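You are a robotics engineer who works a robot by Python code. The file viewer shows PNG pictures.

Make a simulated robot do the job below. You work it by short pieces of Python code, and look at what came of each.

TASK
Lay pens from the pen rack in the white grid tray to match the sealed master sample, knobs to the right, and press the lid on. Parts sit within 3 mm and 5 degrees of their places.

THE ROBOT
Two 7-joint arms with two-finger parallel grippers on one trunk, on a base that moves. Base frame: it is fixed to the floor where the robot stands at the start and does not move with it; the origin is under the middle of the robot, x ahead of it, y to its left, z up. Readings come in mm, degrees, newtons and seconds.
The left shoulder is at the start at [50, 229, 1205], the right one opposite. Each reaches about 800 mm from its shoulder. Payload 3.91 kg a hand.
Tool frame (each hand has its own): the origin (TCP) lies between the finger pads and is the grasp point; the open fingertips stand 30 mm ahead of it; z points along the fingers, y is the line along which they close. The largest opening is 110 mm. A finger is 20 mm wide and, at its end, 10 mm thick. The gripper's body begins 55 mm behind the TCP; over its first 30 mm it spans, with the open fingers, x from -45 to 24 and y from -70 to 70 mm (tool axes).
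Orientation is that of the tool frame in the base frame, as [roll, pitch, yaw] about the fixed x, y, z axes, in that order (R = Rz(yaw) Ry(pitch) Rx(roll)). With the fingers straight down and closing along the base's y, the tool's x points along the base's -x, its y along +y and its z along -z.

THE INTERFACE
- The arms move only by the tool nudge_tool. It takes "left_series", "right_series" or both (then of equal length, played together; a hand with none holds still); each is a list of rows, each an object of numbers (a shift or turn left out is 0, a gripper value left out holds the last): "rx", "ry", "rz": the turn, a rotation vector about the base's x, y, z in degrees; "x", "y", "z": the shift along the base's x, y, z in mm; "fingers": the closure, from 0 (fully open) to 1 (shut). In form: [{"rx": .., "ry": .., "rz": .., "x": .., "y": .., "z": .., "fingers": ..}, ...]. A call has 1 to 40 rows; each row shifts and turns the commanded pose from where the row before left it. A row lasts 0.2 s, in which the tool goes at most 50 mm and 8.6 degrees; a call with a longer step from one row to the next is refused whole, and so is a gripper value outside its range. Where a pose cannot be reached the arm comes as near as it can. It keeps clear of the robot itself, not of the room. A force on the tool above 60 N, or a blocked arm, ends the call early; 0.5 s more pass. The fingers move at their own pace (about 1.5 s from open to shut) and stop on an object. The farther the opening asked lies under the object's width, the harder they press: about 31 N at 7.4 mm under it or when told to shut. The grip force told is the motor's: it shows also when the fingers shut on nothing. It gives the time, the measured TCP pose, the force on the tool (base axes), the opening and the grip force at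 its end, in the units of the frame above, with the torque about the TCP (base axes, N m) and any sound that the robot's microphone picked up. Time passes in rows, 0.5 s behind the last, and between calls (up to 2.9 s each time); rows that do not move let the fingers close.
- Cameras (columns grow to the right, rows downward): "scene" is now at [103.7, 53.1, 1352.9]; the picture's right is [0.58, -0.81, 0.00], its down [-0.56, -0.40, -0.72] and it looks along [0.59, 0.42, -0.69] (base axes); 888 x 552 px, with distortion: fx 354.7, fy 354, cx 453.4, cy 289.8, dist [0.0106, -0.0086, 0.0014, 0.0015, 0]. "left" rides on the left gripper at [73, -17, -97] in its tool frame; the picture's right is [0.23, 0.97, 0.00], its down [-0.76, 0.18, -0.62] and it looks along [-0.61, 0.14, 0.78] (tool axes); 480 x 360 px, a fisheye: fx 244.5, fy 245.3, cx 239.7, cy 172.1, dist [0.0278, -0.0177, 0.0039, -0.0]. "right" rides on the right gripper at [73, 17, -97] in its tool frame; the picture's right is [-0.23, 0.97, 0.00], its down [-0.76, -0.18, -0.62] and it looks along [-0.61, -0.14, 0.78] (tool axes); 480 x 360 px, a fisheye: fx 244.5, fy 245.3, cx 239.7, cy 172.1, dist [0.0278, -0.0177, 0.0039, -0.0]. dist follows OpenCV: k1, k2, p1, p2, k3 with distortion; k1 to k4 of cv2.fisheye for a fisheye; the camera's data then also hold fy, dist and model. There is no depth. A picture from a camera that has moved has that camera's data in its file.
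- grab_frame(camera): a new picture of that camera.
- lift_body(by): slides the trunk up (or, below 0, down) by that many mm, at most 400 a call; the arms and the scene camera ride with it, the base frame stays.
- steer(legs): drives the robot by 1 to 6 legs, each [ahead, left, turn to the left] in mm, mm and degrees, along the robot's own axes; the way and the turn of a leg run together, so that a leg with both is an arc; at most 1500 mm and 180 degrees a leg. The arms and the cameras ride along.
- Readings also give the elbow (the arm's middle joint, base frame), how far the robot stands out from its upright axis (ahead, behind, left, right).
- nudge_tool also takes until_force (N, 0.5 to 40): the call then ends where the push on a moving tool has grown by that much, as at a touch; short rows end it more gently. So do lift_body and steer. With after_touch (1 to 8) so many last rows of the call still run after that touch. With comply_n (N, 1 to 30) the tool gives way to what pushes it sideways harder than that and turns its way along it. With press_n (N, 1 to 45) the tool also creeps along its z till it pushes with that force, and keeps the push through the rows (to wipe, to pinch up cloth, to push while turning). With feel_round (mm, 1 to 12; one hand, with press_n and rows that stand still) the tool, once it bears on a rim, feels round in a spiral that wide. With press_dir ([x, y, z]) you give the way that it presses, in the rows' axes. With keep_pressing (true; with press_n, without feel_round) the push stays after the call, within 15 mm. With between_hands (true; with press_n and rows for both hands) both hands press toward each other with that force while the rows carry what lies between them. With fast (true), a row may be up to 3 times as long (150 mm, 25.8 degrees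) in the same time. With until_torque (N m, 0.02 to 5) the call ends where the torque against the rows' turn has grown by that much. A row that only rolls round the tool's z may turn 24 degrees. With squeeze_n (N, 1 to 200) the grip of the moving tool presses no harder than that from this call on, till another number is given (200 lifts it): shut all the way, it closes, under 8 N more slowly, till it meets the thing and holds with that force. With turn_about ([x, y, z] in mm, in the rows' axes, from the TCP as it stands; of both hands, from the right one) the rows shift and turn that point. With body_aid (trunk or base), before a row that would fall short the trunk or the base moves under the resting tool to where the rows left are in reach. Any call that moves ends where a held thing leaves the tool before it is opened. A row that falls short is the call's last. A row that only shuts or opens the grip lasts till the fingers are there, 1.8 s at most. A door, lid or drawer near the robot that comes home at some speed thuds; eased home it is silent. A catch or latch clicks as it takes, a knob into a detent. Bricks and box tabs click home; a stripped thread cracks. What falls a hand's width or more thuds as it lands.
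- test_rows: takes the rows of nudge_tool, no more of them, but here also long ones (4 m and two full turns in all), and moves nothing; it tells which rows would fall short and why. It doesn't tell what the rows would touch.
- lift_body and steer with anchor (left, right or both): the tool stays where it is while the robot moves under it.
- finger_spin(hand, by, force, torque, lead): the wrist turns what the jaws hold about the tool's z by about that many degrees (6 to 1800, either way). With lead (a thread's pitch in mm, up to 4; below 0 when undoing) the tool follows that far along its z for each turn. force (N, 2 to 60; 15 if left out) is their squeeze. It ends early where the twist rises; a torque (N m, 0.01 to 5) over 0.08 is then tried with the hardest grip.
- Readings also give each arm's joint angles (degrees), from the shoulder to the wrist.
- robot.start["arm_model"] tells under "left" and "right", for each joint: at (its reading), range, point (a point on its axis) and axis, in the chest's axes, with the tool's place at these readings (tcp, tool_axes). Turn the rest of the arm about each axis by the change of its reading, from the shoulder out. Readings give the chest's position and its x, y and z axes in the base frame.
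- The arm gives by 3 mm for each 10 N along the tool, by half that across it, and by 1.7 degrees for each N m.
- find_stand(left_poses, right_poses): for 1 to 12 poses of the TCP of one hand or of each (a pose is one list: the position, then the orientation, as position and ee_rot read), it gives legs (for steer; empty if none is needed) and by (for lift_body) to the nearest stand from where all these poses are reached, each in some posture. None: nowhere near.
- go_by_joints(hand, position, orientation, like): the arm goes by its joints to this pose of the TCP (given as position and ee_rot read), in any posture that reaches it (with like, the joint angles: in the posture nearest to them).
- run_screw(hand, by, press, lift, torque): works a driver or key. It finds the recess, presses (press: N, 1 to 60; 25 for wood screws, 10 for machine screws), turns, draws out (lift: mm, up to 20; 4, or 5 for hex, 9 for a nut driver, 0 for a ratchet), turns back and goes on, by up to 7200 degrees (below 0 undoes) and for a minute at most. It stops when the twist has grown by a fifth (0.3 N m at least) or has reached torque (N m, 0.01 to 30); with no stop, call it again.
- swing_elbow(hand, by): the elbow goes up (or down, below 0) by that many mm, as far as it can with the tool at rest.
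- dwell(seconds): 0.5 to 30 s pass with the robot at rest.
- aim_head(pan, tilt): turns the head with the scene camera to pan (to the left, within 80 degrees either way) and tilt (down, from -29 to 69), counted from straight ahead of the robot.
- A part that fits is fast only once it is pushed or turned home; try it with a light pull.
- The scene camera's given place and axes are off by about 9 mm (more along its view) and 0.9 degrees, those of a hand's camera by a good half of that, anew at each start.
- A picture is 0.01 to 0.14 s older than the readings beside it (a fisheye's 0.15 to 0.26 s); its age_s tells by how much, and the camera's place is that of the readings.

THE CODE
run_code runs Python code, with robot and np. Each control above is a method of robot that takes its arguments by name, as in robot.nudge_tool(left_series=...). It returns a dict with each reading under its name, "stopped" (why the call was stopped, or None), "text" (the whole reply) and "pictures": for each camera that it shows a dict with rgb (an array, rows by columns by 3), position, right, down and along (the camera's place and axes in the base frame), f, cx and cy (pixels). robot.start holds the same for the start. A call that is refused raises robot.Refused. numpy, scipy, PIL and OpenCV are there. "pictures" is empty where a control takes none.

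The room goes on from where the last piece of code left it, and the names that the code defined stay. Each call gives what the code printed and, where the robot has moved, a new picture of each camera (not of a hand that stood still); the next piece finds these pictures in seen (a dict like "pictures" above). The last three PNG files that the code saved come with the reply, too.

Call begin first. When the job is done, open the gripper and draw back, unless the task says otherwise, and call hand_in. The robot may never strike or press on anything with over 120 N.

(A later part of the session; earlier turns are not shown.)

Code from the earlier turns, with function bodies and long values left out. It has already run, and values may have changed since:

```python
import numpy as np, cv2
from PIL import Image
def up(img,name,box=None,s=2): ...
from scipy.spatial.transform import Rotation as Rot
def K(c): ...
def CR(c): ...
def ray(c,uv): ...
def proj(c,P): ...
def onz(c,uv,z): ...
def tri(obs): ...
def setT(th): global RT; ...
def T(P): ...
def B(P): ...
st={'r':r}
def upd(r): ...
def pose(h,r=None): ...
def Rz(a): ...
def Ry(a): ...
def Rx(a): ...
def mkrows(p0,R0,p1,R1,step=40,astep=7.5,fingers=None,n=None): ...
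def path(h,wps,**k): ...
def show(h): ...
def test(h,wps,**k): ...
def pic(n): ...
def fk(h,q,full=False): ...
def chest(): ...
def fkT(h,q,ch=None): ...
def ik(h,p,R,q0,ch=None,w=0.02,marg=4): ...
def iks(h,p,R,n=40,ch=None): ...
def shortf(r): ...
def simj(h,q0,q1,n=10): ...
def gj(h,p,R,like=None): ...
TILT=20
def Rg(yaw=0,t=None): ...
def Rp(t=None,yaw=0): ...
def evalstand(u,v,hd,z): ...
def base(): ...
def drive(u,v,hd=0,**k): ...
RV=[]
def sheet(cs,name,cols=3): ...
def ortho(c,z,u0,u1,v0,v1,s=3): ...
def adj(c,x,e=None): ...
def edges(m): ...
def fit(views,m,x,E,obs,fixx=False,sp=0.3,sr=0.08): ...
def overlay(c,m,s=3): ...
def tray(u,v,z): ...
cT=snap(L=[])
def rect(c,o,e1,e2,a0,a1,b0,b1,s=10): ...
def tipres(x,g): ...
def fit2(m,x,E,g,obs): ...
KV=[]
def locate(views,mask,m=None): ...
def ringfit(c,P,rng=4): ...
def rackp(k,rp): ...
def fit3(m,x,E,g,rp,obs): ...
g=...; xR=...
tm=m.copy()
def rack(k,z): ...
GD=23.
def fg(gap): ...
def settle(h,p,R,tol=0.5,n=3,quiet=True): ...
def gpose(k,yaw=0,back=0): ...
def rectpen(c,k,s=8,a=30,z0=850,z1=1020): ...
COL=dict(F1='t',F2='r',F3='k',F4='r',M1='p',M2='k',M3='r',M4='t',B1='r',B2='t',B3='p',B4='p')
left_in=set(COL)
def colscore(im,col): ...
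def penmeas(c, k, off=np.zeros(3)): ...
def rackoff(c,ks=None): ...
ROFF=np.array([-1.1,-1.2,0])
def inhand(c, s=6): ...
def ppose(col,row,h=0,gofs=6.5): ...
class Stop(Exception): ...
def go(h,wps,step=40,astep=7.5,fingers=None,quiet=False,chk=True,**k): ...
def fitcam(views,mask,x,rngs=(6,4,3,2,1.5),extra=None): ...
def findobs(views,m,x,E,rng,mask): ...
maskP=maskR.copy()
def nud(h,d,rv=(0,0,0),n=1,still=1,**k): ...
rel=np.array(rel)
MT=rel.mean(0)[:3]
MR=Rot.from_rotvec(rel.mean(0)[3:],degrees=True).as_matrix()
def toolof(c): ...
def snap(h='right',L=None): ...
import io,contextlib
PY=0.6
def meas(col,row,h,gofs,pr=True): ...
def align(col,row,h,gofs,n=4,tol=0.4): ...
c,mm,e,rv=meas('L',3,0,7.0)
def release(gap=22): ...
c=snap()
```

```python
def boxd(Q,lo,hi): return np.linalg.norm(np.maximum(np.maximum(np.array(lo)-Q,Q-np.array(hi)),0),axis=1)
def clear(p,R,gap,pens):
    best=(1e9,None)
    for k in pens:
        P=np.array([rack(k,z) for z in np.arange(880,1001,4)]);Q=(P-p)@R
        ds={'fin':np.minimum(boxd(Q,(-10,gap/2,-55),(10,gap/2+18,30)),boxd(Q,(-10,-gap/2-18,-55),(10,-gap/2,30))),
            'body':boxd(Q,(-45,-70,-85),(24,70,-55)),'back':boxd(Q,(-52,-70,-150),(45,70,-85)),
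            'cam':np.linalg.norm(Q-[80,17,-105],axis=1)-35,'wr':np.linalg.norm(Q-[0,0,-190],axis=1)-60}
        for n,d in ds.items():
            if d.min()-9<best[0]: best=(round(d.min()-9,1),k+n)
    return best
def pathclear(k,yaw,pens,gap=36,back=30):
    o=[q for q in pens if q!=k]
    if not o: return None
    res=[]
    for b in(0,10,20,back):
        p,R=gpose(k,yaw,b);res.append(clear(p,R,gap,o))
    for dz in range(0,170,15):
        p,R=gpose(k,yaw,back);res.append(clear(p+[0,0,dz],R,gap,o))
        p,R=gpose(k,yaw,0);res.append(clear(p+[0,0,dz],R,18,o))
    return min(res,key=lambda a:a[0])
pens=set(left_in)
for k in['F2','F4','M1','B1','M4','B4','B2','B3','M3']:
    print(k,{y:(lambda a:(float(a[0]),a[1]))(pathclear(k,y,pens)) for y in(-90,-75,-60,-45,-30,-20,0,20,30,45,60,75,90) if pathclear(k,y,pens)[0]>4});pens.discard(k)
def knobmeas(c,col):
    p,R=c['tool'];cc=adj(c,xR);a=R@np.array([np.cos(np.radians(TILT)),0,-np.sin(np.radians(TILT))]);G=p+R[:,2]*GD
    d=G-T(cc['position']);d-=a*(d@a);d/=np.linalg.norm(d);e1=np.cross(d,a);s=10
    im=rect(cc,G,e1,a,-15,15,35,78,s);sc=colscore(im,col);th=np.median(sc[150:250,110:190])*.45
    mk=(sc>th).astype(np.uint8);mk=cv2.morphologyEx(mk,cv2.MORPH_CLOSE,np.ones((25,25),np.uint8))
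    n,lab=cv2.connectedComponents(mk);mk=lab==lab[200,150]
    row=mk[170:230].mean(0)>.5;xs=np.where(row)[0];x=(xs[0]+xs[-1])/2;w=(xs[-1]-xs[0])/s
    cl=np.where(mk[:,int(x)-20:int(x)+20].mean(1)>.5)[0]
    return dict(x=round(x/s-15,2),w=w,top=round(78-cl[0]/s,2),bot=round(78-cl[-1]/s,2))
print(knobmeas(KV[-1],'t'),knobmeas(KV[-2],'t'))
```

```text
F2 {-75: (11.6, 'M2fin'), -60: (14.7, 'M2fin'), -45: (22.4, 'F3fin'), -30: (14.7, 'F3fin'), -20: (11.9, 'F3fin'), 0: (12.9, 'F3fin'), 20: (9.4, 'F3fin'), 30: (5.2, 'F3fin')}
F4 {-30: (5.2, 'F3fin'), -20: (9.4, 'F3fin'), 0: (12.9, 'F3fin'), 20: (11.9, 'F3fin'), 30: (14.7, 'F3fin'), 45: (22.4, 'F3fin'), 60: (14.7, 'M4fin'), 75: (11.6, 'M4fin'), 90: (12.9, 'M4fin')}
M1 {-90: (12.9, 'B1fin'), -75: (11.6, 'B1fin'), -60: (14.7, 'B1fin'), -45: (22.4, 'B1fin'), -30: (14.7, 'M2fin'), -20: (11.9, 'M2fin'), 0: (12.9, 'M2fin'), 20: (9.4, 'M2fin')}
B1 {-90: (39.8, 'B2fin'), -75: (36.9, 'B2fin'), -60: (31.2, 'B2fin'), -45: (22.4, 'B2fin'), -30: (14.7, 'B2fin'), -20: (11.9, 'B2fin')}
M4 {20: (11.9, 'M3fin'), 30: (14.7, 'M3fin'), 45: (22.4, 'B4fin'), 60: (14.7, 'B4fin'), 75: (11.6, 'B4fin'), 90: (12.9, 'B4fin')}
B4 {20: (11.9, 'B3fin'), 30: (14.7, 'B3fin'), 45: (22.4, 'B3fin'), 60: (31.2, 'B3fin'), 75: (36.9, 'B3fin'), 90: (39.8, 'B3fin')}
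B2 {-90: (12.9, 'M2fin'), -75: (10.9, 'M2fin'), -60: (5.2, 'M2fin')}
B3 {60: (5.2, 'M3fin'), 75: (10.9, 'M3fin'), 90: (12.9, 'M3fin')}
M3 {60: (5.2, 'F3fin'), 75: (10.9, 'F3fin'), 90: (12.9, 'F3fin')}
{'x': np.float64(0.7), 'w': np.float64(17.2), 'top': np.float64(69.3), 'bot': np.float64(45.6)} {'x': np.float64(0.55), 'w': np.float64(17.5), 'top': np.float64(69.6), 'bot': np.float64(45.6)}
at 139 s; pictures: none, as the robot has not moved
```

```python
def quiet(f,*a,**k):
    with contextlib.redirect_stdout(io.StringIO()): return f(*a,**k)
def to_rack(stand=(0,300)):
    go('right',[((570,330,1100),Rp())],quiet=True,fingers=fg(36))
    drive(*stand)
def aimpen(k,yaw,back):
    c=snap();off=quiet(rackoff,c);mk=penmeas(adj(c,xR),k,np.zeros(3) if off is None else off*[1,1,0])
    p,R=c['tool'];pt,Rt=gpose(k,yaw,back)
    o=np.zeros(3) if off is None else np.array([off[0],off[1],np.clip(off[2]-988.3,-2,2)])
    if mk: o=o+mk['e1']*mk['x']
    if np.abs(o).max()>4.5: raise Stop('rack fit far off %s'%o)
    e=pt+o-R[:,1]*PY-p;rv=Rot.from_matrix(Rt@R.T).as_rotvec(degrees=True)
    print('  aim: rack off',o,'seen',mk is not None,'err',e,'rot',rv);return e,rv,c
def approach(k,yaw,back=30):
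    cl=pathclear(k,yaw,left_in);print('clearance',cl)
    if cl and cl[0]<6: raise Stop('clearance')
    p,R=gpose(k,yaw,back);p=p+ROFF*.7
    hi=np.array([p[0],p[1],1105])
    go('right',[(hi,R)],quiet=True,fingers=fg(36))
    go('right',[(p+[0,0,80],R)],quiet=True)
    r=go('right',[(p,R)],step=10,until_force=6,quiet=True)
    if r['stopped']: raise Stop('descent')
    upd(robot.dwell(seconds=.5))
    e,rv,c=aimpen(k,yaw,back)
    nud('right',e,rv*.7,still=2)
    r=nud('right',R[:,2]*back,n=6,still=2,until_force=5)
    if r['stopped']: show('right');raise Stop('approach')
    return snap()
def close():
    r=upd(robot.nudge_tool(right_series=[{'fingers':1.0},{'x':0.},{'x':0.},{'x':0.}],squeeze_n=20))
    print('  closed gap',r['right_finger_gap'],'gf',r['right_gripper_force'],'F',T(r['right_force']))
    if not 15<r['right_finger_gap']<20: raise Stop('grip')
def liftout(k):
    r=nud('right',(0,0,40),n=8,still=0,until_force=10)
    if r['stopped']: show('right');raise Stop('pull')
    left_in.discard(k)
    p,R=pose('right');go('right',[((p[0],p[1],1105),None)],quiet=True)
    c=snap();km=knobmeas(c,COL[k]);print('  knob',km,'gap',st['r']['right_finger_gap']);return c,km
to_rack();c0=approach('F2',0);print(knobmeas(c0,'r'));close();c1,km=liftout('F2')
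Image.fromarray(np.hstack([inhand(c0,5),inhand(c1,5)])).save('a.png')
```

```text
base [  0.88 302.21   0.1 ] None
clearance (np.float64(12.9), 'F3fin')
  aim: rack off [-0.96 -1.91  0.83] seen True err [-0.74  2.05 -1.31] rot [-0.13 -0.23  0.23]
{'x': np.float64(1.0), 'w': np.float64(17.2), 'top': np.float64(72.4), 'bot': np.float64(46.7)}
  closed gap 17.6 gf 17.4 F [-0.63  0.06 -0.1 ]
  knob {'x': np.float64(0.8), 'w': np.float64(17.4), 'top': np.float64(72.5), 'bot': np.float64(47.0)} gap 17.6
cam rel: along 110.15788998020503 dist 90.99878175858095
cam rel: along 110.15788998020507 dist 90.99878175858083
at 158 s; pictures: scene, right, left, a.png
```

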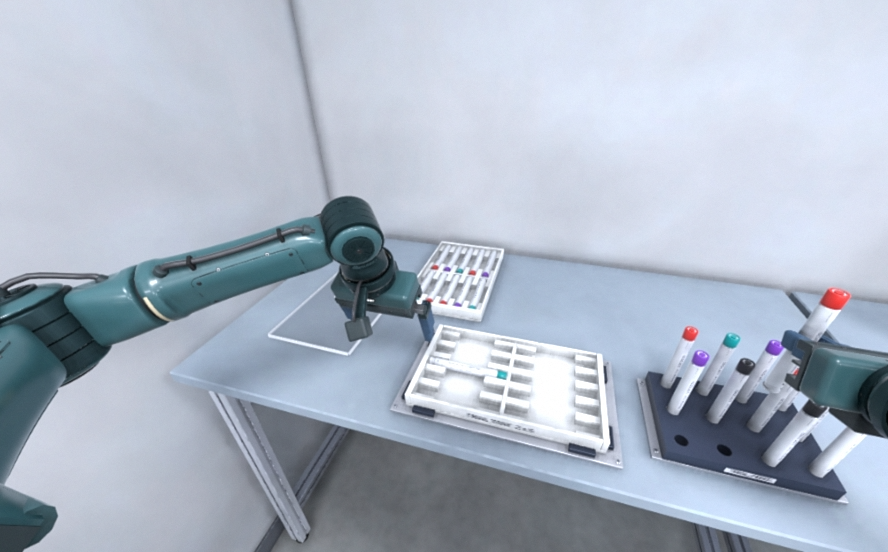

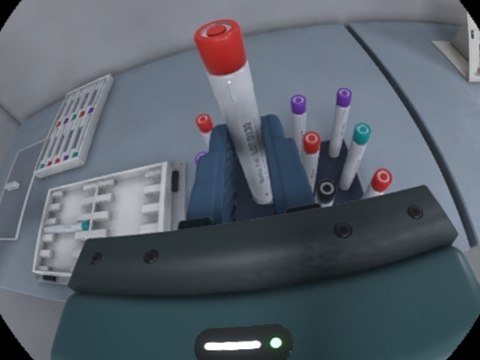

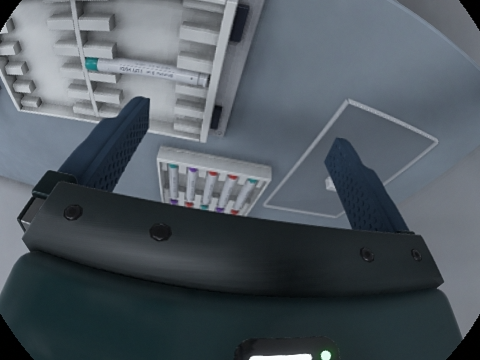

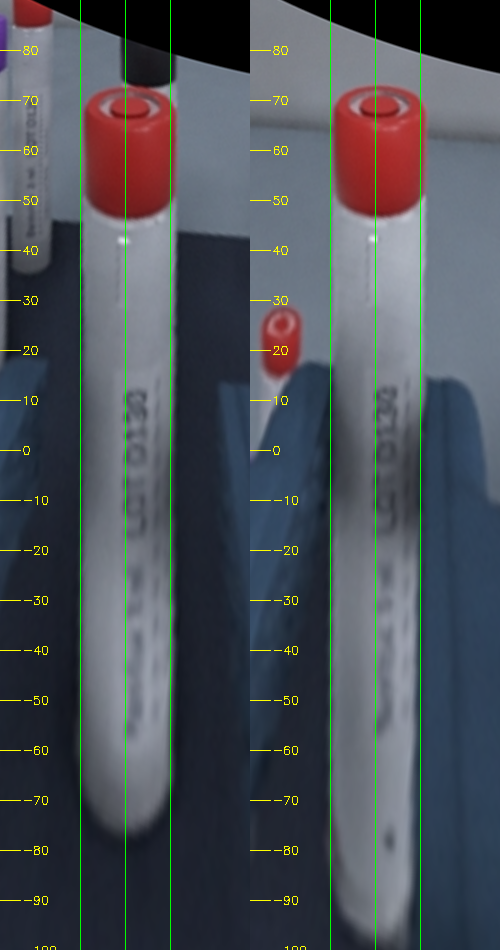

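```python
placed={('L',3):'t'}
WANT={('R',i+1):c for i,c in enumerate('trrpt')};WANT.update({('L',i+1):c for i,c in enumerate('rptrp')})
def penmask(c,x,mask):
    mk=mask.copy();cc=adj(c,x)
    for (col,row) in placed:
        P=B(np.array([tray((row-3)*36,(80.35 if col=='L' else -80.35)+v,872.6) for v in np.arange(-68,69,3)]))
        uv=proj(cc,P);rr=250*9.3/np.linalg.norm(P-cc['position'],axis=1)+1.5
        for q,r_ in zip(uv,rr):
            if abs(q).max()<2000: cv2.circle(mk,tuple(np.round(q).astype(int).tolist()),int(round(r_)),0,-1)
    return mk
def meas(col,row,h,gofs,pr=True):
    c=snap()
    with contextlib.redirect_stdout(io.StringIO()) as o: mm=locate([c],penmask(c,xR,maskP))
    p,R=c['tool'];G=p+R[:,2]*GD+R[:,1]*PY
    Gt=Rz(mm[2])@np.array([(row-3)*36,(80.35 if col=='L' else -80.35)-gofs,0])+[mm[0],mm[1],872.6+h+mm[5]-tm[5]]
    e=Gt-G;rv=Rot.from_matrix(Rp(yaw=mm[2])@R.T).as_rotvec(degrees=True)
    if pr: print('  err',e,'rot',rv,o.getvalue().strip()[:70])
    if np.abs((mm-tm)[[0,1,5]]).max()>3.5 or abs(mm[2]-tm[2])>.8: raise Stop('tray fit far off')
    return c,mm,e,rv
def to_tray():
    b=base();go('right',[((490+b[0],230+b[1]-300,1100),Rp())],quiet=True)
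    drive(85,400)
def lower(k,col,row,km):
    assert WANT[(col,row)]==COL[k] and (col,row) not in placed
    gofs=7.0-(km['bot']-45.6)*.85
    p,R=ppose(col,row,28,gofs)
    go('right',[(p+[0,0,80],R),(p+[0,0,25],R)],quiet=True)
    r=go('right',[(p,R)],step=8,quiet=True,until_force=4);upd(robot.dwell(seconds=.5))
    if r['stopped']: raise Stop('hover')
    c,mm,e=align(col,row,28,gofs,tol=.6)
    k2=knobmeas(c,COL[k]);print('  knob',k2)
    if abs(k2['bot']-km['bot'])>1: raise Stop('slipped')
    r=nud('right',(0,0,-11+e[2]),n=5,still=2,until_force=3)
    if r['stopped']: show('right');raise Stop('early touch')
    c,mm,e=align(col,row,17,gofs)
    r=nud('right',(0,0,-20+e[2]),n=20,still=0,until_force=3);print('  ',r['stopped'] and r['stopped'][:30]);upd(robot.dwell(seconds=.5))
    c,mm,e,rv=meas(col,row,0,gofs);print('  F',T(st['r']['right_force']),knobmeas(c,COL[k]))
    return e
def finish(k,col,row,e,gap=22):
    if e[2]<-2.5: raise Stop('not down')
    release(gap);placed[(col,row)]=COL[k]
to_tray();e=lower('F2','L',4,km);finish('F2','L',4,e)
c=snap();up(c['rgb'],'a.png',(0,0,480,240),3)
```

```text
base [ 85.09 396.56   0.3 ] None
  err [-0.56  1.13 -1.04] rot [ 0.06 -0.32 -0.07] tray offset [-0.72  1.24 -0.05  0.1 ] 37 0.21023377979572816
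  err [-0.36  0.29 -0.88] rot [ 0.13 -0.3  -0.03] tray offset [-1.38  0.65  0.04 -0.56] 36 0.15420526631293108
  knob {'x': np.float64(1.0), 'w': np.float64(17.2), 'top': np.float64(70.5), 'bot': np.float64(47.0)}
  err [ 0.07 -0.54  0.46] rot [ 0.07 -0.33 -0.09] tray offset [-0.17  0.24 -0.09  0.07] 41 0.2780909006678926
   stopped in row 17 (right hand)
  err [ 0.13 -1.08 -1.86] rot [ 0.08 -0.38 -0.08] tray offset [ 0.31  0.47 -0.12  0.42] 42 0.26449573280773886
  F [-0.24 -0.55  1.4 ] {'x': np.float64(1.35), 'w': np.float64(17.9), 'top': np.float64(68.4), 'bot': np.float64(47.0)}
right p [619.96 406.62 895.9 ] x [-0.02 -0.94 -0.34] z [ 0.01  0.34 -0.94] gap 21.7 gf 0.1 F [-0.26 -0.1  -0.6 ] q [63.9, 12.5, -70.2, 68.0, 74.1, -76.5, -39.5] elb [ 412.15  122.3  1073.9 ] stop None
right p [619.41 407.62 925.9 ] x [-0.02 -0.94 -0.34] z [ 0.01  0.34 -0.94] gap 21.7 gf 0.1 F [ 0.25 -0.43 -0.3 ] q [66.0, 13.1, -68.9, 70.3, 75.1, -79.5, -37.5] elb [ 415.66  117.83 1085.6 ] stop None
at 178 s; pictures: scene, right, left, a.png
```

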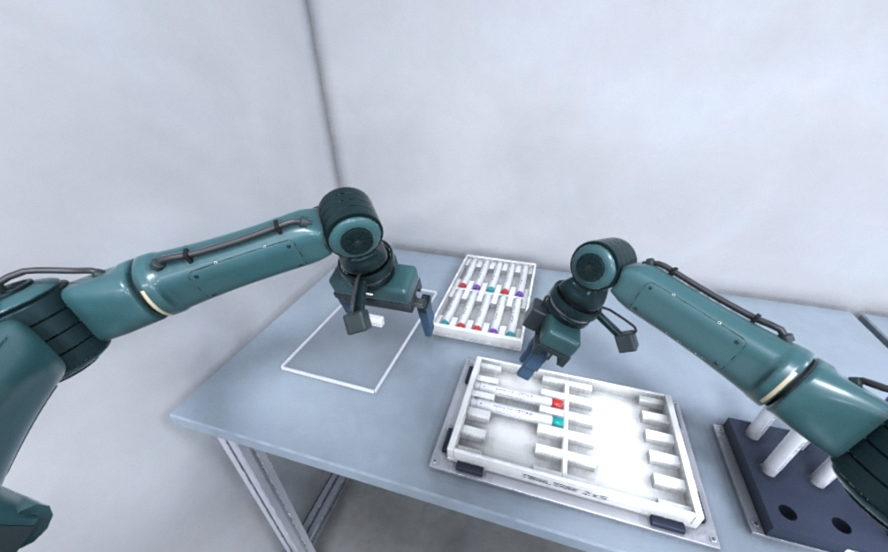

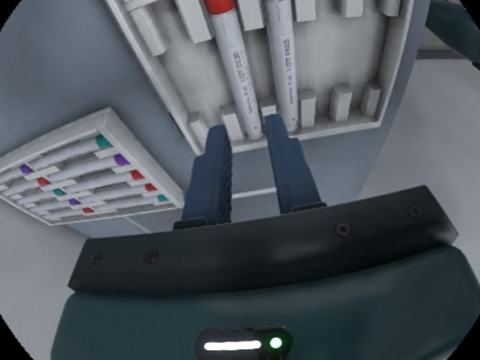

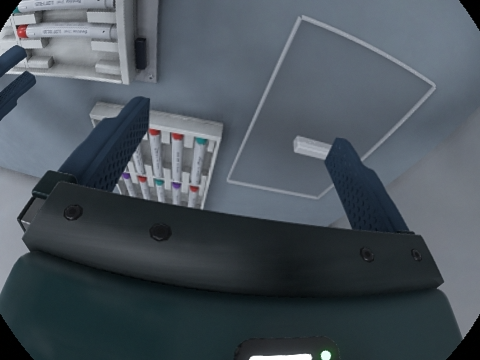

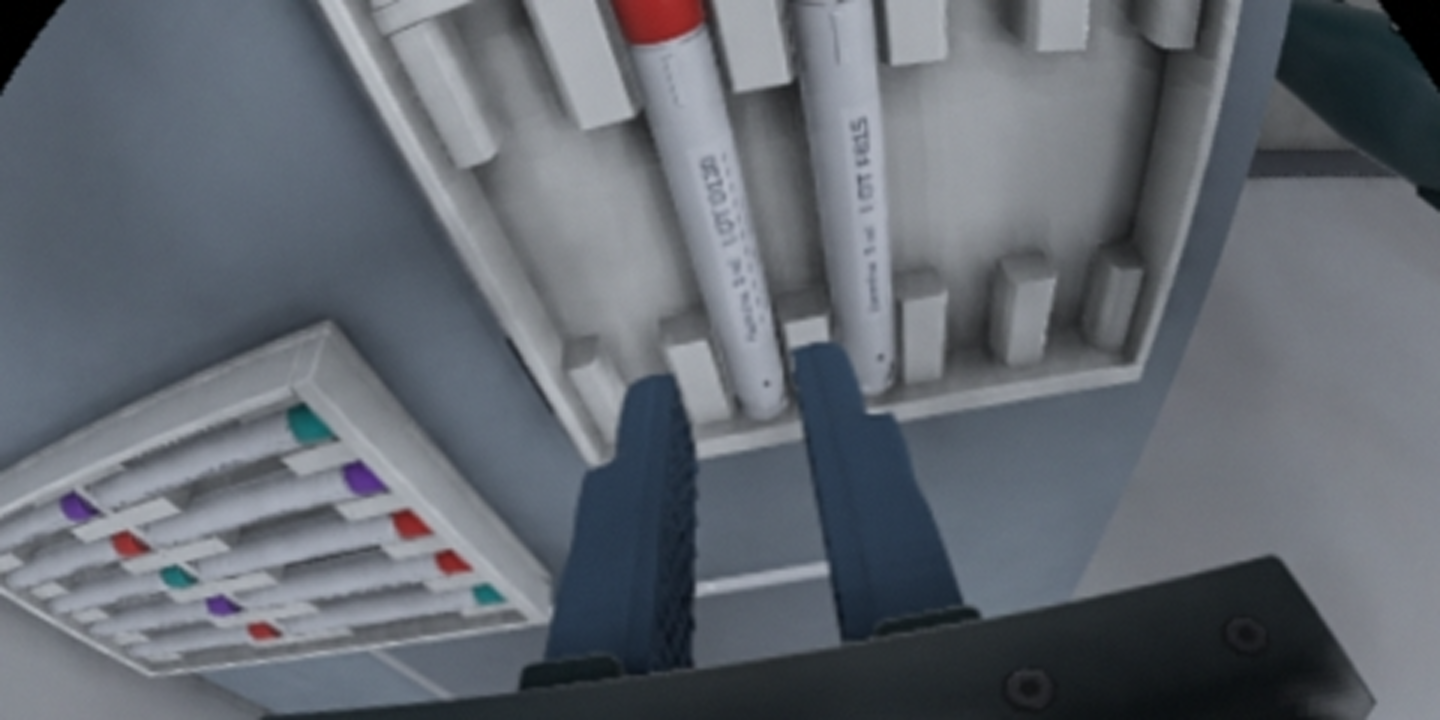

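```python
to_rack((0,270));c0=approach('F4',0);print(knobmeas(c0,'r'));close();c1,km=liftout('F4')
to_tray();e=lower('F4','L',1,km)
c=snap();up(c['rgb'],'a.png',(100,0,400,240),4)
```

```text
base [ -2.53 268.8    0.  ] None
clearance (np.float64(12.9), 'F3fin')
  aim: rack off [-1.58 -1.18  0.68] seen True err [-1.02 -0.38 -0.13] rot [-0.17  0.41 -0.33]
{'x': np.float64(1.55), 'w': np.float64(17.5), 'top': np.float64(73.1), 'bot': np.float64(47.1)}
  closed gap 17.8 gf 17.8 F [-0.01  0.22  0.3 ]
  knob {'x': np.float64(0.2), 'w': np.float64(17.6), 'top': np.float64(73.1), 'bot': np.float64(47.2)} gap 17.8
base [ 84.54 400.07   0.3 ] None
  err [ 0.3  -0.72 -0.65] rot [-0.04  0.14  0.14] tray offset [ 0.25  0.73  0.01 -0.27] 37 0.3023739664182322
  knob {'x': np.float64(0.6), 'w': np.float64(17.4), 'top': np.float64(71.0), 'bot': np.float64(47.3)}
  err [ 0.6  -0.25 -0.37] rot [-0.04  0.23  0.18] tray offset [-0.2  -0.82  0.08  1.03] 36 0.2670828543175293
  err [ 0.67 -0.17 -0.09] rot [ 0.05 -0.15 -0.37] tray offset [ 0.55  0.11 -0.2   0.22] 35 0.2654916855645395
  err [-0.14 -0.16 -0.07] rot [ 0.06 -0.15 -0.15] tray offset [-0.02  0.17  0.    0.03] 36 0.29250467991218077
   stopped in row 20 (right hand)
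  err [-0.09  0.28 -0.26] rot [-0.06 -0.11 -0.23] tray offset [-0.06 -0.55 -0.12  0.16] 31 0.2542520639711315
  F [-0.18  0.08 -0.1 ] {'x': np.float64(0.6), 'w': np.float64(17.4), 'top': np.float64(68.3), 'bot': np.float64(47.3)}
at 216 s; pictures: scene, right, a.png
```

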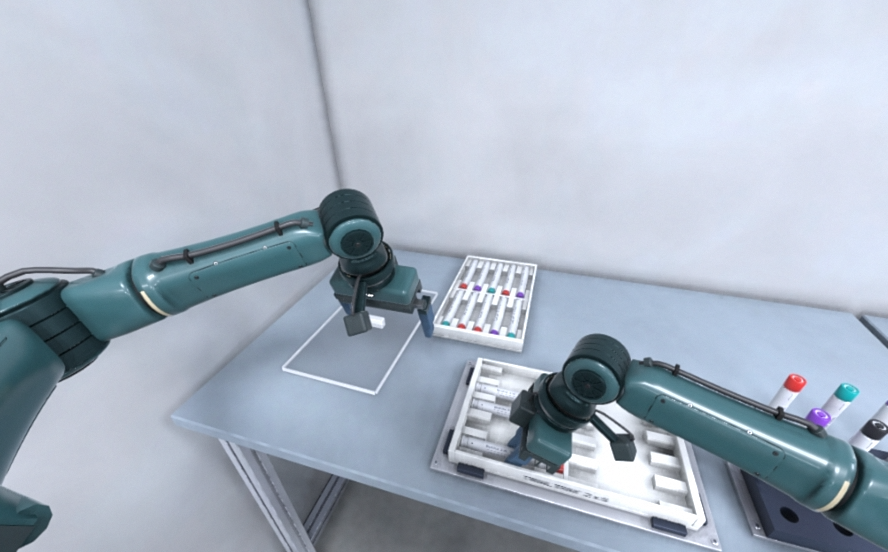

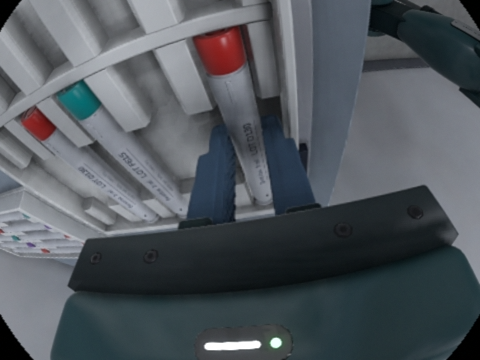

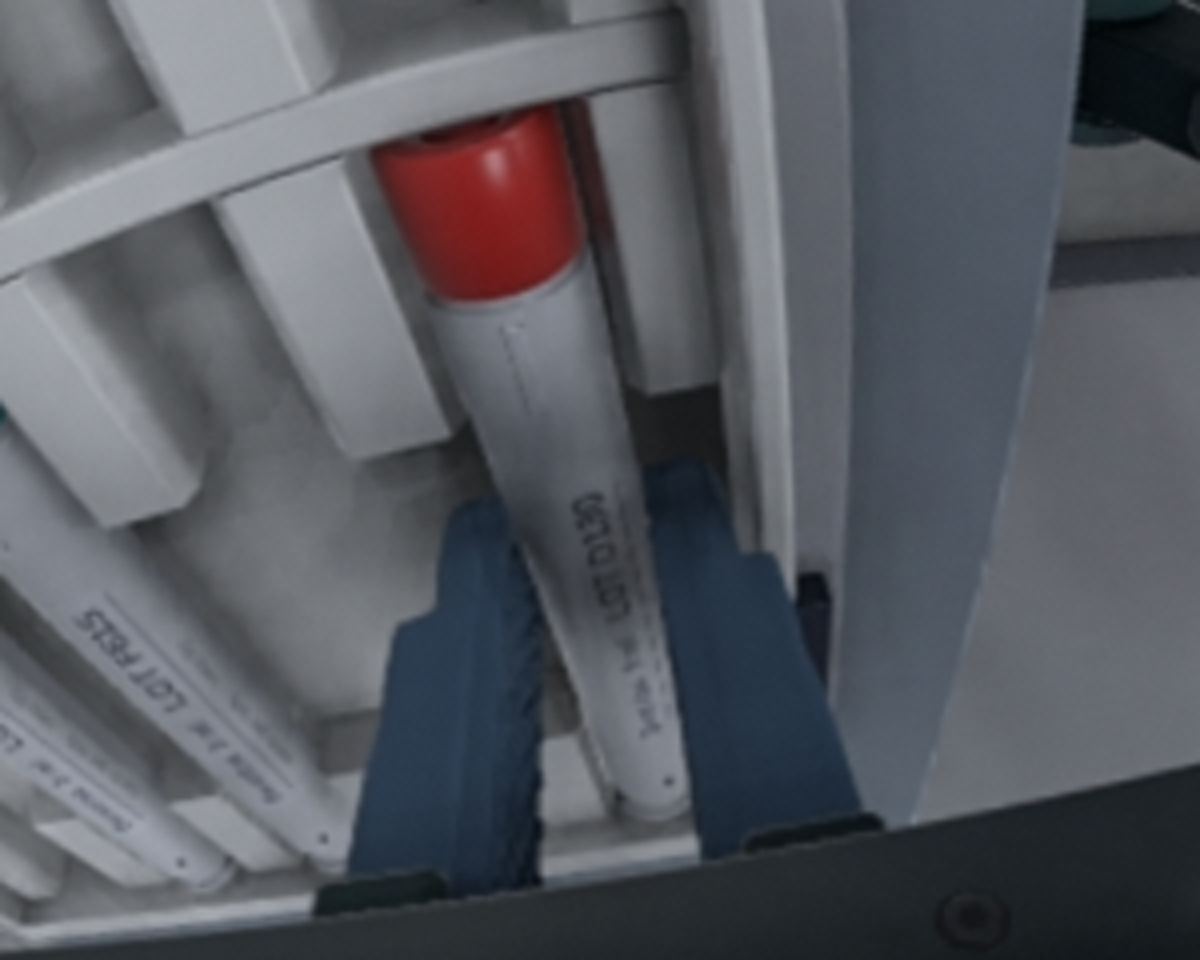

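```python
finish('F4','L',1,e,21.8)
to_rack((0,300));c0=approach('M1',0);print(knobmeas(c0,'p'));close();c1,km=liftout('M1')
Image.fromarray(np.hstack([inhand(c0,5),inhand(c1,5)])).save('a.png')
to_tray();e=lower('M1','L',2,km);finish('M1','L',2,e)
```

```text
right p [512.98 408.1  894.2 ] x [-0.02 -0.94 -0.34] z [ 0.    0.34 -0.94] gap 21.7 gf 0.0 F [-0.24 -0.55  0.1 ] q [60.5, 23.5, -77.3, 97.5, 70.0, -74.5, -19.1] elb [ 394.25   67.6  1066.3 ] stop None
right p [513.67 407.69 924.6 ] x [-0.02 -0.94 -0.34] z [ 0.    0.34 -0.94] gap 21.7 gf 0.1 F [ 0.22  0.01 -0.5 ] q [63.0, 23.6, -75.4, 99.7, 72.2, -77.6, -17.5] elb [ 398.67   63.71 1074.6 ] stop None
base [  3.01 299.33  -0.1 ] None
clearance (np.float64(12.9), 'M2fin')
  aim: rack off [-1.24 -0.33  0.5 ] seen True err [-1.32  1.43 -2.36] rot [-0.11  0.13 -0.23]
{'x': np.float64(-0.45), 'w': np.float64(17.9), 'top': np.float64(78.0), 'bot': np.float64(45.8)}
  closed gap 17.5 gf 18.0 F [-0.43 -0.25 -0.6 ]
  knob {'x': np.float64(0.6), 'w': np.float64(18.4), 'top': np.float64(72.3), 'bot': np.float64(45.5)} gap 17.5
cam rel: along 110.15788998020514 dist 90.99878175858092
cam rel: along 110.15788998020503 dist 90.99878175858079
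base [ 85.95 403.82   0.2 ] None
  err [ 2.04 -1.76  0.01] rot [0.06 0.39 0.12] tray offset [ 0.67 -0.56 -0.07  0.08] 35 0.1886412325641836
  err [ 0.2   0.27 -0.04] rot [-0.49  0.22 -0.41] tray offset [ 0.26  1.19 -0.08 -0.16] 35 0.19922395393540604
  err [-0.2  -0.22  0.01] rot [ 0.19 -0.15  0.13] tray offset [ 0.44 -0.65 -0.03 -0.96] 38 0.2239109571411655
  knob {'x': np.float64(0.75), 'w': np.float64(18.3), 'top': np.float64(70.4), 'bot': np.float64(45.5)}
  err [-0.33 -0.13  0.69] rot [ 0.23 -0.11  0.07] tray offset [-0.74  0.58 -0.06 -0.52] 34 0.2665579478223181
   stopped in row 19 (right hand)
  err [ 0.22  0.23 -0.3 ] rot [ 0.21 -0.18 -0.25] tray offset [ 0.85 -0.58 -0.24  0.78] 35 0.31064710754226466
  F [-0.87 -0.49  0.5 ] {'x': np.float64(0.8), 'w': np.float64(18.4), 'top': np.float64(67.4), 'bot': np.float64(45.5)}
right p [548.76 407.15 894.1 ] x [-0.02 -0.94 -0.34] z [ 0.01  0.34 -0.94] gap 21.5 gf 0.1 F [-0.1   0.26  0.2 ] q [60.6, 20.4, -74.7, 87.9, 71.3, -75.0, -26.4] elb [ 398.37   84.34 1068.3 ] stop None
right p [549.22 406.95 925.6 ] x [-0.02 -0.94 -0.34] z [ 0.01  0.34 -0.94] gap 21.5 gf 0.1 F [ 1.32  0.52 -0.7 ] q [63.0, 20.7, -73.0, 90.0, 73.1, -78.2, -24.8] elb [ 400.89   81.61 1081.8 ] stop None
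at 261 s; pictures: scene, right, a.png
```

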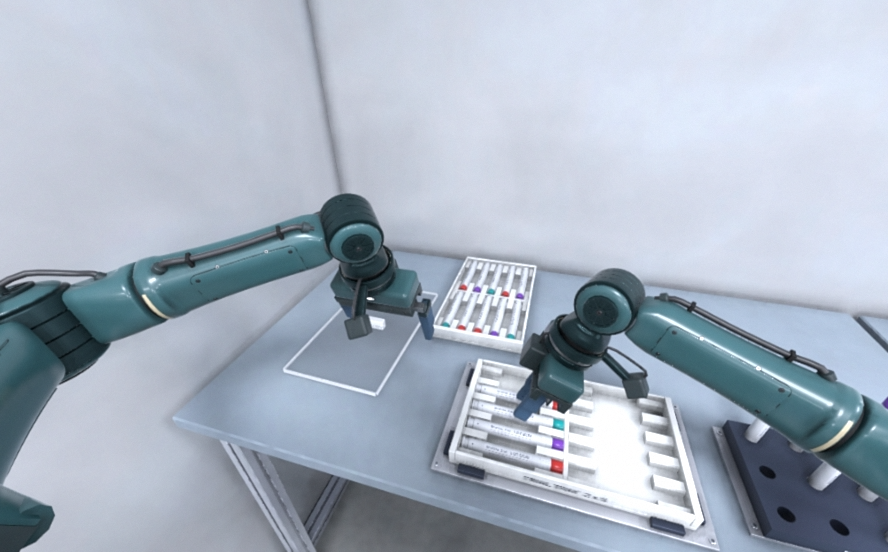

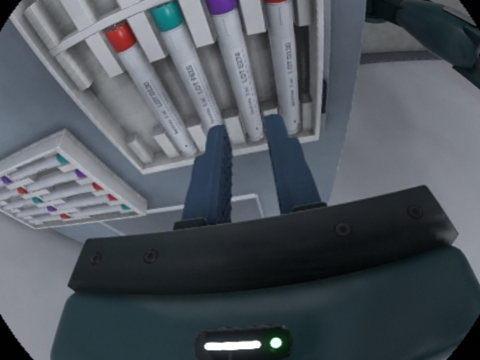

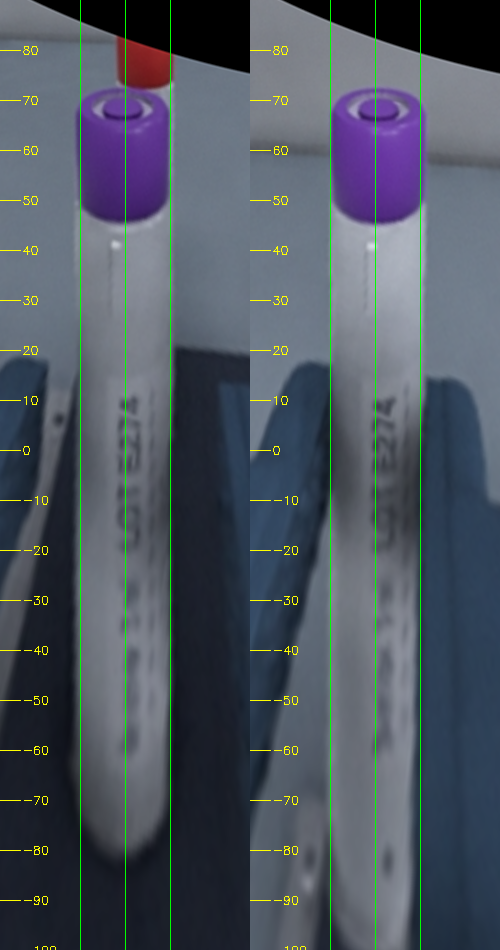

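```python
def swing(delta,**k):
    p,R=pose('right');n=int(np.ceil(abs(delta)/4))
    rows=[{'rz':float(delta/n)} for _ in range(n)]+[{'x':0.}]*2
    r=upd(robot.nudge_tool(right_series=rows,turn_about=[float(a) for a in B(R[:,2]*GD)],**k))
    print('  swing',delta,'F',T(r['right_force']),'Tq',r['right_wrist_torque'],'q',r['right_joint angles'])
    if r['stopped'] or 'out of reach' in r['text']: print(r['text']);raise Stop('swing')
def recentre(k,yaw):
    c=snap();km=knobmeas(c,COL[k]);p,R=c['tool'];print('  knob',km)
    dy=km['x']-.65
    if abs(dy)>4: raise Stop('off centre')
    if abs(dy)>.7: nud('right',R[:,1]*dy,still=2);c=snap();km=knobmeas(c,COL[k]);print('  knob',km)
    return c,km
def twist(k,yaw,deltas):
    for d in deltas:
        o=[q for q in left_in if q!=k]
        cl=min(clear(*gpose(k,yaw+a),30,o)[0] for a in np.linspace(0,d,6))
        if cl<6: raise Stop('twist clearance %s'%cl)
        test('right',[gpose(k,yaw+d/2),gpose(k,yaw+d)])
        recentre(k,yaw);close();swing(d,until_force=8)
        upd(robot.nudge_tool(right_series=[{'fingers':fg(30)},{'x':0.},{'x':0.}]))
        swing(-d,until_force=8)
    return recentre(k,yaw)
to_rack((30,360));c0=approach('B1',-20)
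c2,km=twist('B1',-20,[-20])
Image.fromarray(np.hstack([inhand(c0,5),inhand(c2,5)])).save('a.png')
```

```text
base [ 33.34 359.31  -0.1 ] None
clearance (np.float64(11.9), 'B2fin')
  aim: rack off [-1.61 -0.59  0.37] seen True err [-0.6   0.25 -0.75] rot [-0.29 -0.01  0.09]
every row is in reach
  knob {'x': np.float64(0.65), 'w': np.float64(17.5), 'top': np.float64(72.4), 'bot': np.float64(46.6)}
  closed gap 17.2 gf 18.3 F [ 0.47  0.34 -0.3 ]
  swing -20 F [ 0.55 -0.24 -0.3 ] Tq [0.02, -0.03, 0.03] q [71.1, 34.9, -100.9, 90.7, 6.0, -93.4, -66.4]
  swing 20 F [ 0.12  0.28 -0.3 ] Tq [-0.03, 0.0, 0.03] q [72.9, 46.8, -105.5, 100.9, -3.3, -74.2, -69.3]
  knob {'x': np.float64(-0.15), 'w': np.float64(17.5), 'top': np.float64(71.7), 'bot': np.float64(45.6)}
  knob {'x': np.float64(2.2), 'w': np.float64(17.8), 'top': np.float64(71.7), 'bot': np.float64(45.5)}
cam rel: along 110.15788998020487 dist 90.99878175858096
cam rel: along 110.15788998020518 dist 90.99878175858075
at 282 s; pictures: scene, right, left, a.png
```

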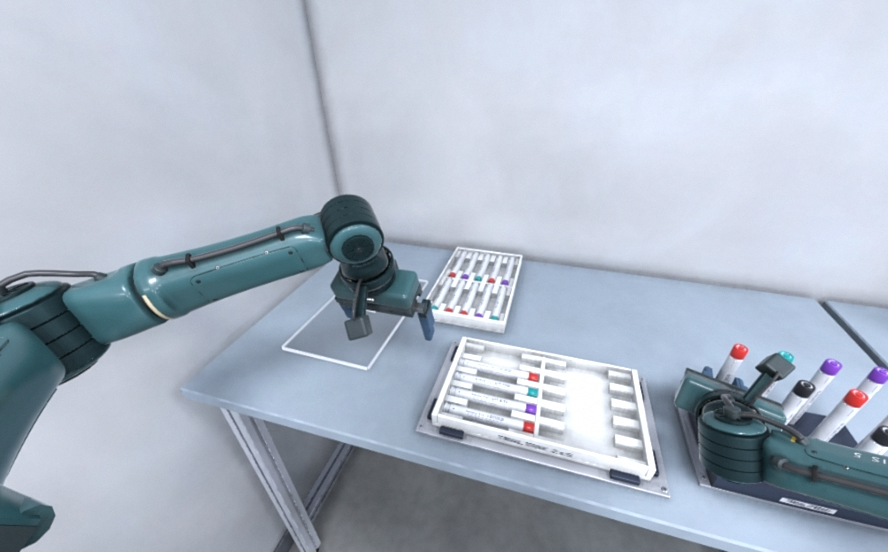

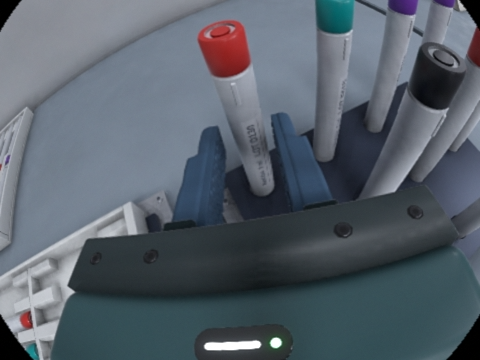

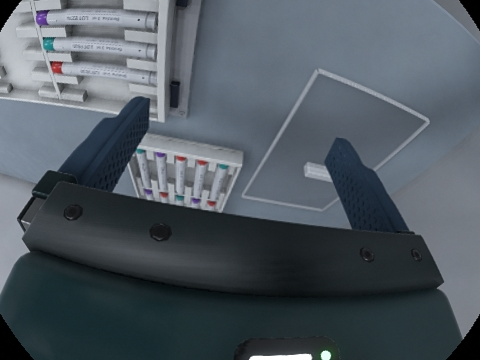

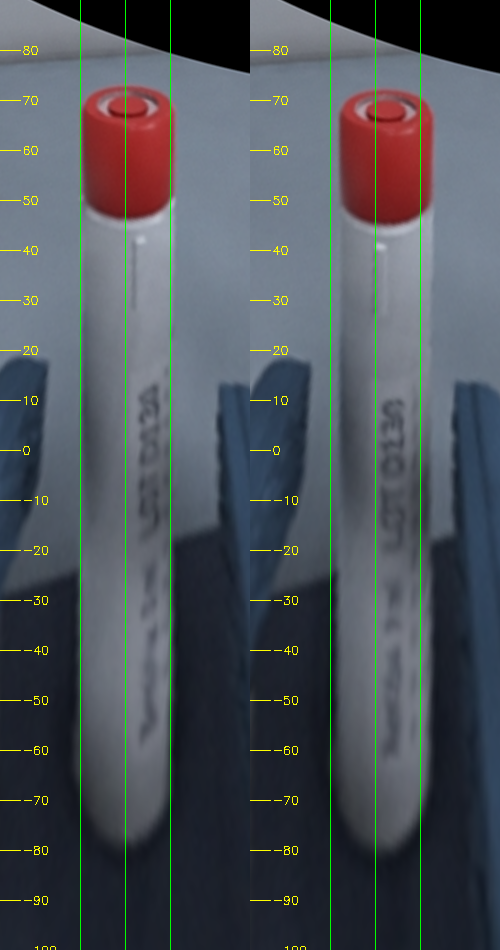

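```python
def recentre(k,yaw):
    for i in range(3):
        c=snap();km=knobmeas(c,COL[k]);p,R=c['tool'];print('  knob',{a:float(b) for a,b in km.items()})
        dy=km['x']-.65
        if abs(dy)>4: raise Stop('off centre')
        if abs(dy)<=1.0 or i==2: break
        nud('right',R[:,1]*dy*.8,still=2)
    return c,km
recentre('B1',-20);close();c1,km=liftout('B1')
to_tray();e=lower('B1','R',3,km);finish('B1','R',3,e)
```

```text
knob {'x': 2.25, 'w': 17.7, 'top': 71.7, 'bot': 45.5}
  knob {'x': 1.1, 'w': 17.8, 'top': 71.5, 'bot': 45.1}
  closed gap 17.5 gf 17.4 F [-0.37  0.16  0.2 ]
  knob {'x': np.float64(0.55), 'w': np.float64(17.9), 'top': np.float64(71.5), 'bot': np.float64(45.2)} gap 17.5
base [ 82.29 395.16   0.1 ] None
  err [2.12 1.21 0.99] rot [-0.15 -0.05 -0.43] tray offset [ 1.28  1.4  -0.18 -1.39] 36 0.1057585866453818
  err [-0.27  0.43 -0.15] rot [-0.05  0.07  0.08] tray offset [ 0.52  0.33  0.   -1.19] 36 0.10838861162013994
  knob {'x': np.float64(0.8), 'w': np.float64(18.2), 'top': np.float64(69.3), 'bot': np.float64(45.2)}
  err [-0.59  1.33  0.25] rot [-0.19 -0.08  0.05] tray offset [-0.2   0.99 -0.11  0.24] 32 0.09046625189172264
  err [ 0.01 -0.44  0.35] rot [-0.08  0.    0.02] tray offset [ 0.01  1.71 -0.06 -0.54] 32 0.08977199729581149
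   stopped in row 20 (right hand)
  err [ 0.48  0.32 -0.62] rot [-0.15 -0.1  -0.01] tray offset [ 0.    1.62 -0.16  0.28] 30 0.1388264194603912
  F [ 0.56 -0.46  0.4 ] {'x': np.float64(1.0), 'w': np.float64(18.4), 'top': np.float64(63.1), 'bot': np.float64(45.1)}
right p [580.73 246.69 894.  ] x [-0.02 -0.94 -0.34] z [ 0.01  0.34 -0.94] gap 21.5 gf 0.0 F [-0.76  0.77  0.2 ] q [56.2, 38.5, -64.3, 88.1, 78.2, -78.2, -46.6] elb [ 347.81   -7.62 1072.8 ] stop None
right p [580.62 246.42 924.8 ] x [-0.02 -0.94 -0.34] z [ 0.01  0.34 -0.94] gap 21.5 gf 0.1 F [-0.31  0.03  0.6 ] q [58.5, 39.2, -62.9, 90.3, 79.8, -81.4, -44.8] elb [ 349.83  -13.51 1083.  ] stop None
at 310 s; pictures: scene, right, left
```

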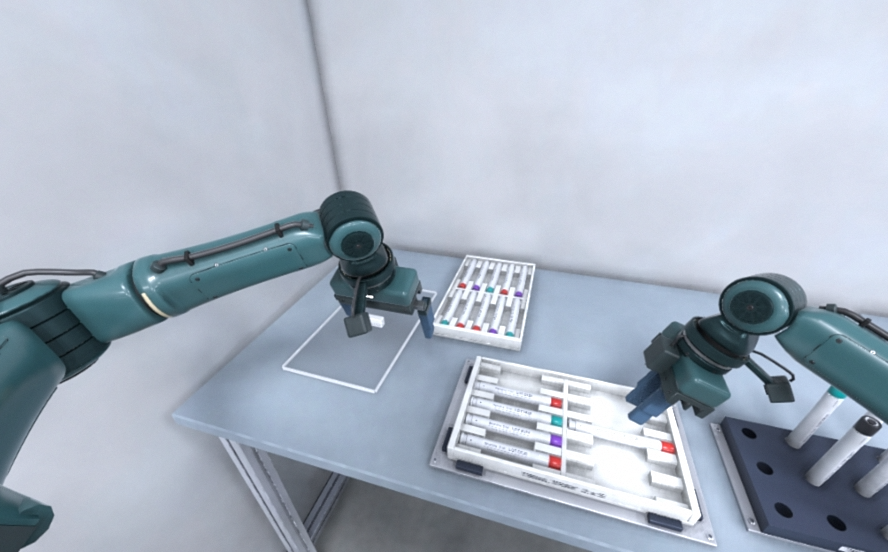

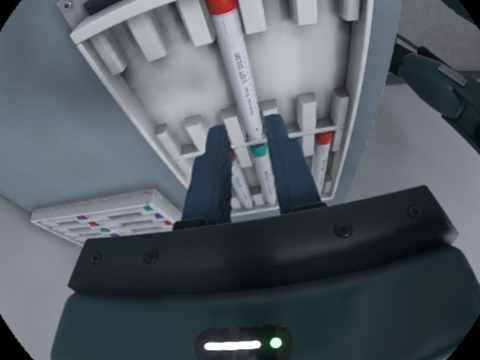

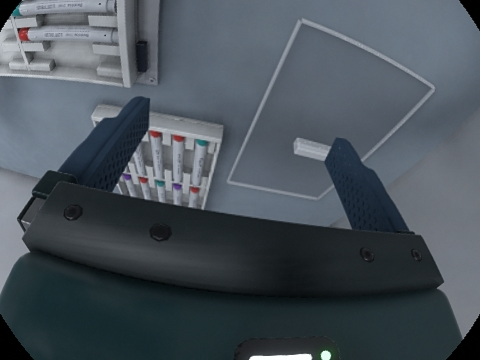

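```python
to_rack((10,230));c0=approach('M4',25)
c2,km=twist('M4',25,[25]);close();c1,km=liftout('M4')
Image.fromarray(np.hstack([inhand(c0,5),inhand(c1,5)])).save('a.png')
to_tray();e=lower('M4','R',5,km);finish('M4','R',5,e,21.8)
```

```text
base [  8.02 233.36   0.3 ] None
clearance (np.float64(13.0), 'M3fin')
  aim: rack off [ 0.48 -2.08  1.18] seen True err [-1.79 -1.07  0.82] rot [ 0.01 -0.22 -0.26]
every row is in reach
  knob {'x': 0.35, 'w': 17.1, 'top': 70.3, 'bot': 46.9}
  closed gap 17.8 gf 17.8 F [-0.2  -0.46  0.5 ]
  swing 25 F [ 0.8  -0.67 -1.1 ] Tq [0.03, -0.07, -0.05] q [50.1, 68.7, -73.2, 76.4, -11.6, 38.2, -103.1]
  swing -25 F [ 0.14 -0.17 -0.4 ] Tq [0.0, 0.01, 0.01] q [27.9, 71.9, -52.3, 98.0, 2.3, -0.2, -112.5]
  knob {'x': 0.1, 'w': 17.2, 'top': 70.1, 'bot': 46.4}
  closed gap 17.6 gf 17.5 F [-0.27  0.88 -0.7 ]
  knob {'x': np.float64(0.6), 'w': np.float64(17.2), 'top': np.float64(70.3), 'bot': np.float64(46.7)} gap 17.6
cam rel: along 110.157889980205 dist 90.99878175858085
cam rel: along 110.15788998020501 dist 90.99878175858089
base [ 86.15 406.02   0.  ] None
  err [2.61 1.46 0.5 ] rot [-0.11  0.11 -0.13] tray offset [-0.48  0.25 -0.17  0.5 ] 26 0.2099143647590464
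  err [-0.5   0.42  0.62] rot [-0.15  0.01 -0.16] tray offset [-0.14  0.93 -0.21  0.06] 27 0.15274668635018723
  knob {'x': np.float64(0.7), 'w': np.float64(17.2), 'top': np.float64(67.6), 'bot': np.float64(46.6)}
  err [-0.05 -0.26  0.24] rot [-0.03  0.12 -0.1 ] tray offset [-1.14 -0.08 -0.01  1.  ] 24 0.21529591188075303
   stopped in row 19 (right hand)
  err [ 0.17  0.4  -1.18] rot [ 0.18  0.09 -0.12] tray offset [-0.17  1.1  -0.2   0.86] 21 0.13076771395607575
  F [-0.19 -0.68 -0.2 ] {'x': np.float64(1.1), 'w': np.float64(16.8), 'top': np.float64(64.5), 'bot': np.float64(46.5)}
right p [653.   247.11 895.7 ] x [-0.02 -0.94 -0.34] z [ 0.01  0.34 -0.94] gap 21.7 gf 0.0 F [-0.02  0.45 -0.6 ] q [75.7, 32.2, -91.1, 66.6, 99.5, -65.9, -58.8] elb [ 402.66   28.5  1140.7 ] stop None
right p [652.33 247.84 925.5 ] x [-0.02 -0.94 -0.34] z [ 0.01  0.34 -0.94] gap 21.7 gf 0.1 F [-0.52  0.55  0.  ] q [78.2, 33.4, -89.9, 69.1, 99.7, -68.9, -56.8] elb [ 400.57   22.43 1156.  ] stop None
at 364 s; pictures: scene, right, left, a.png
```

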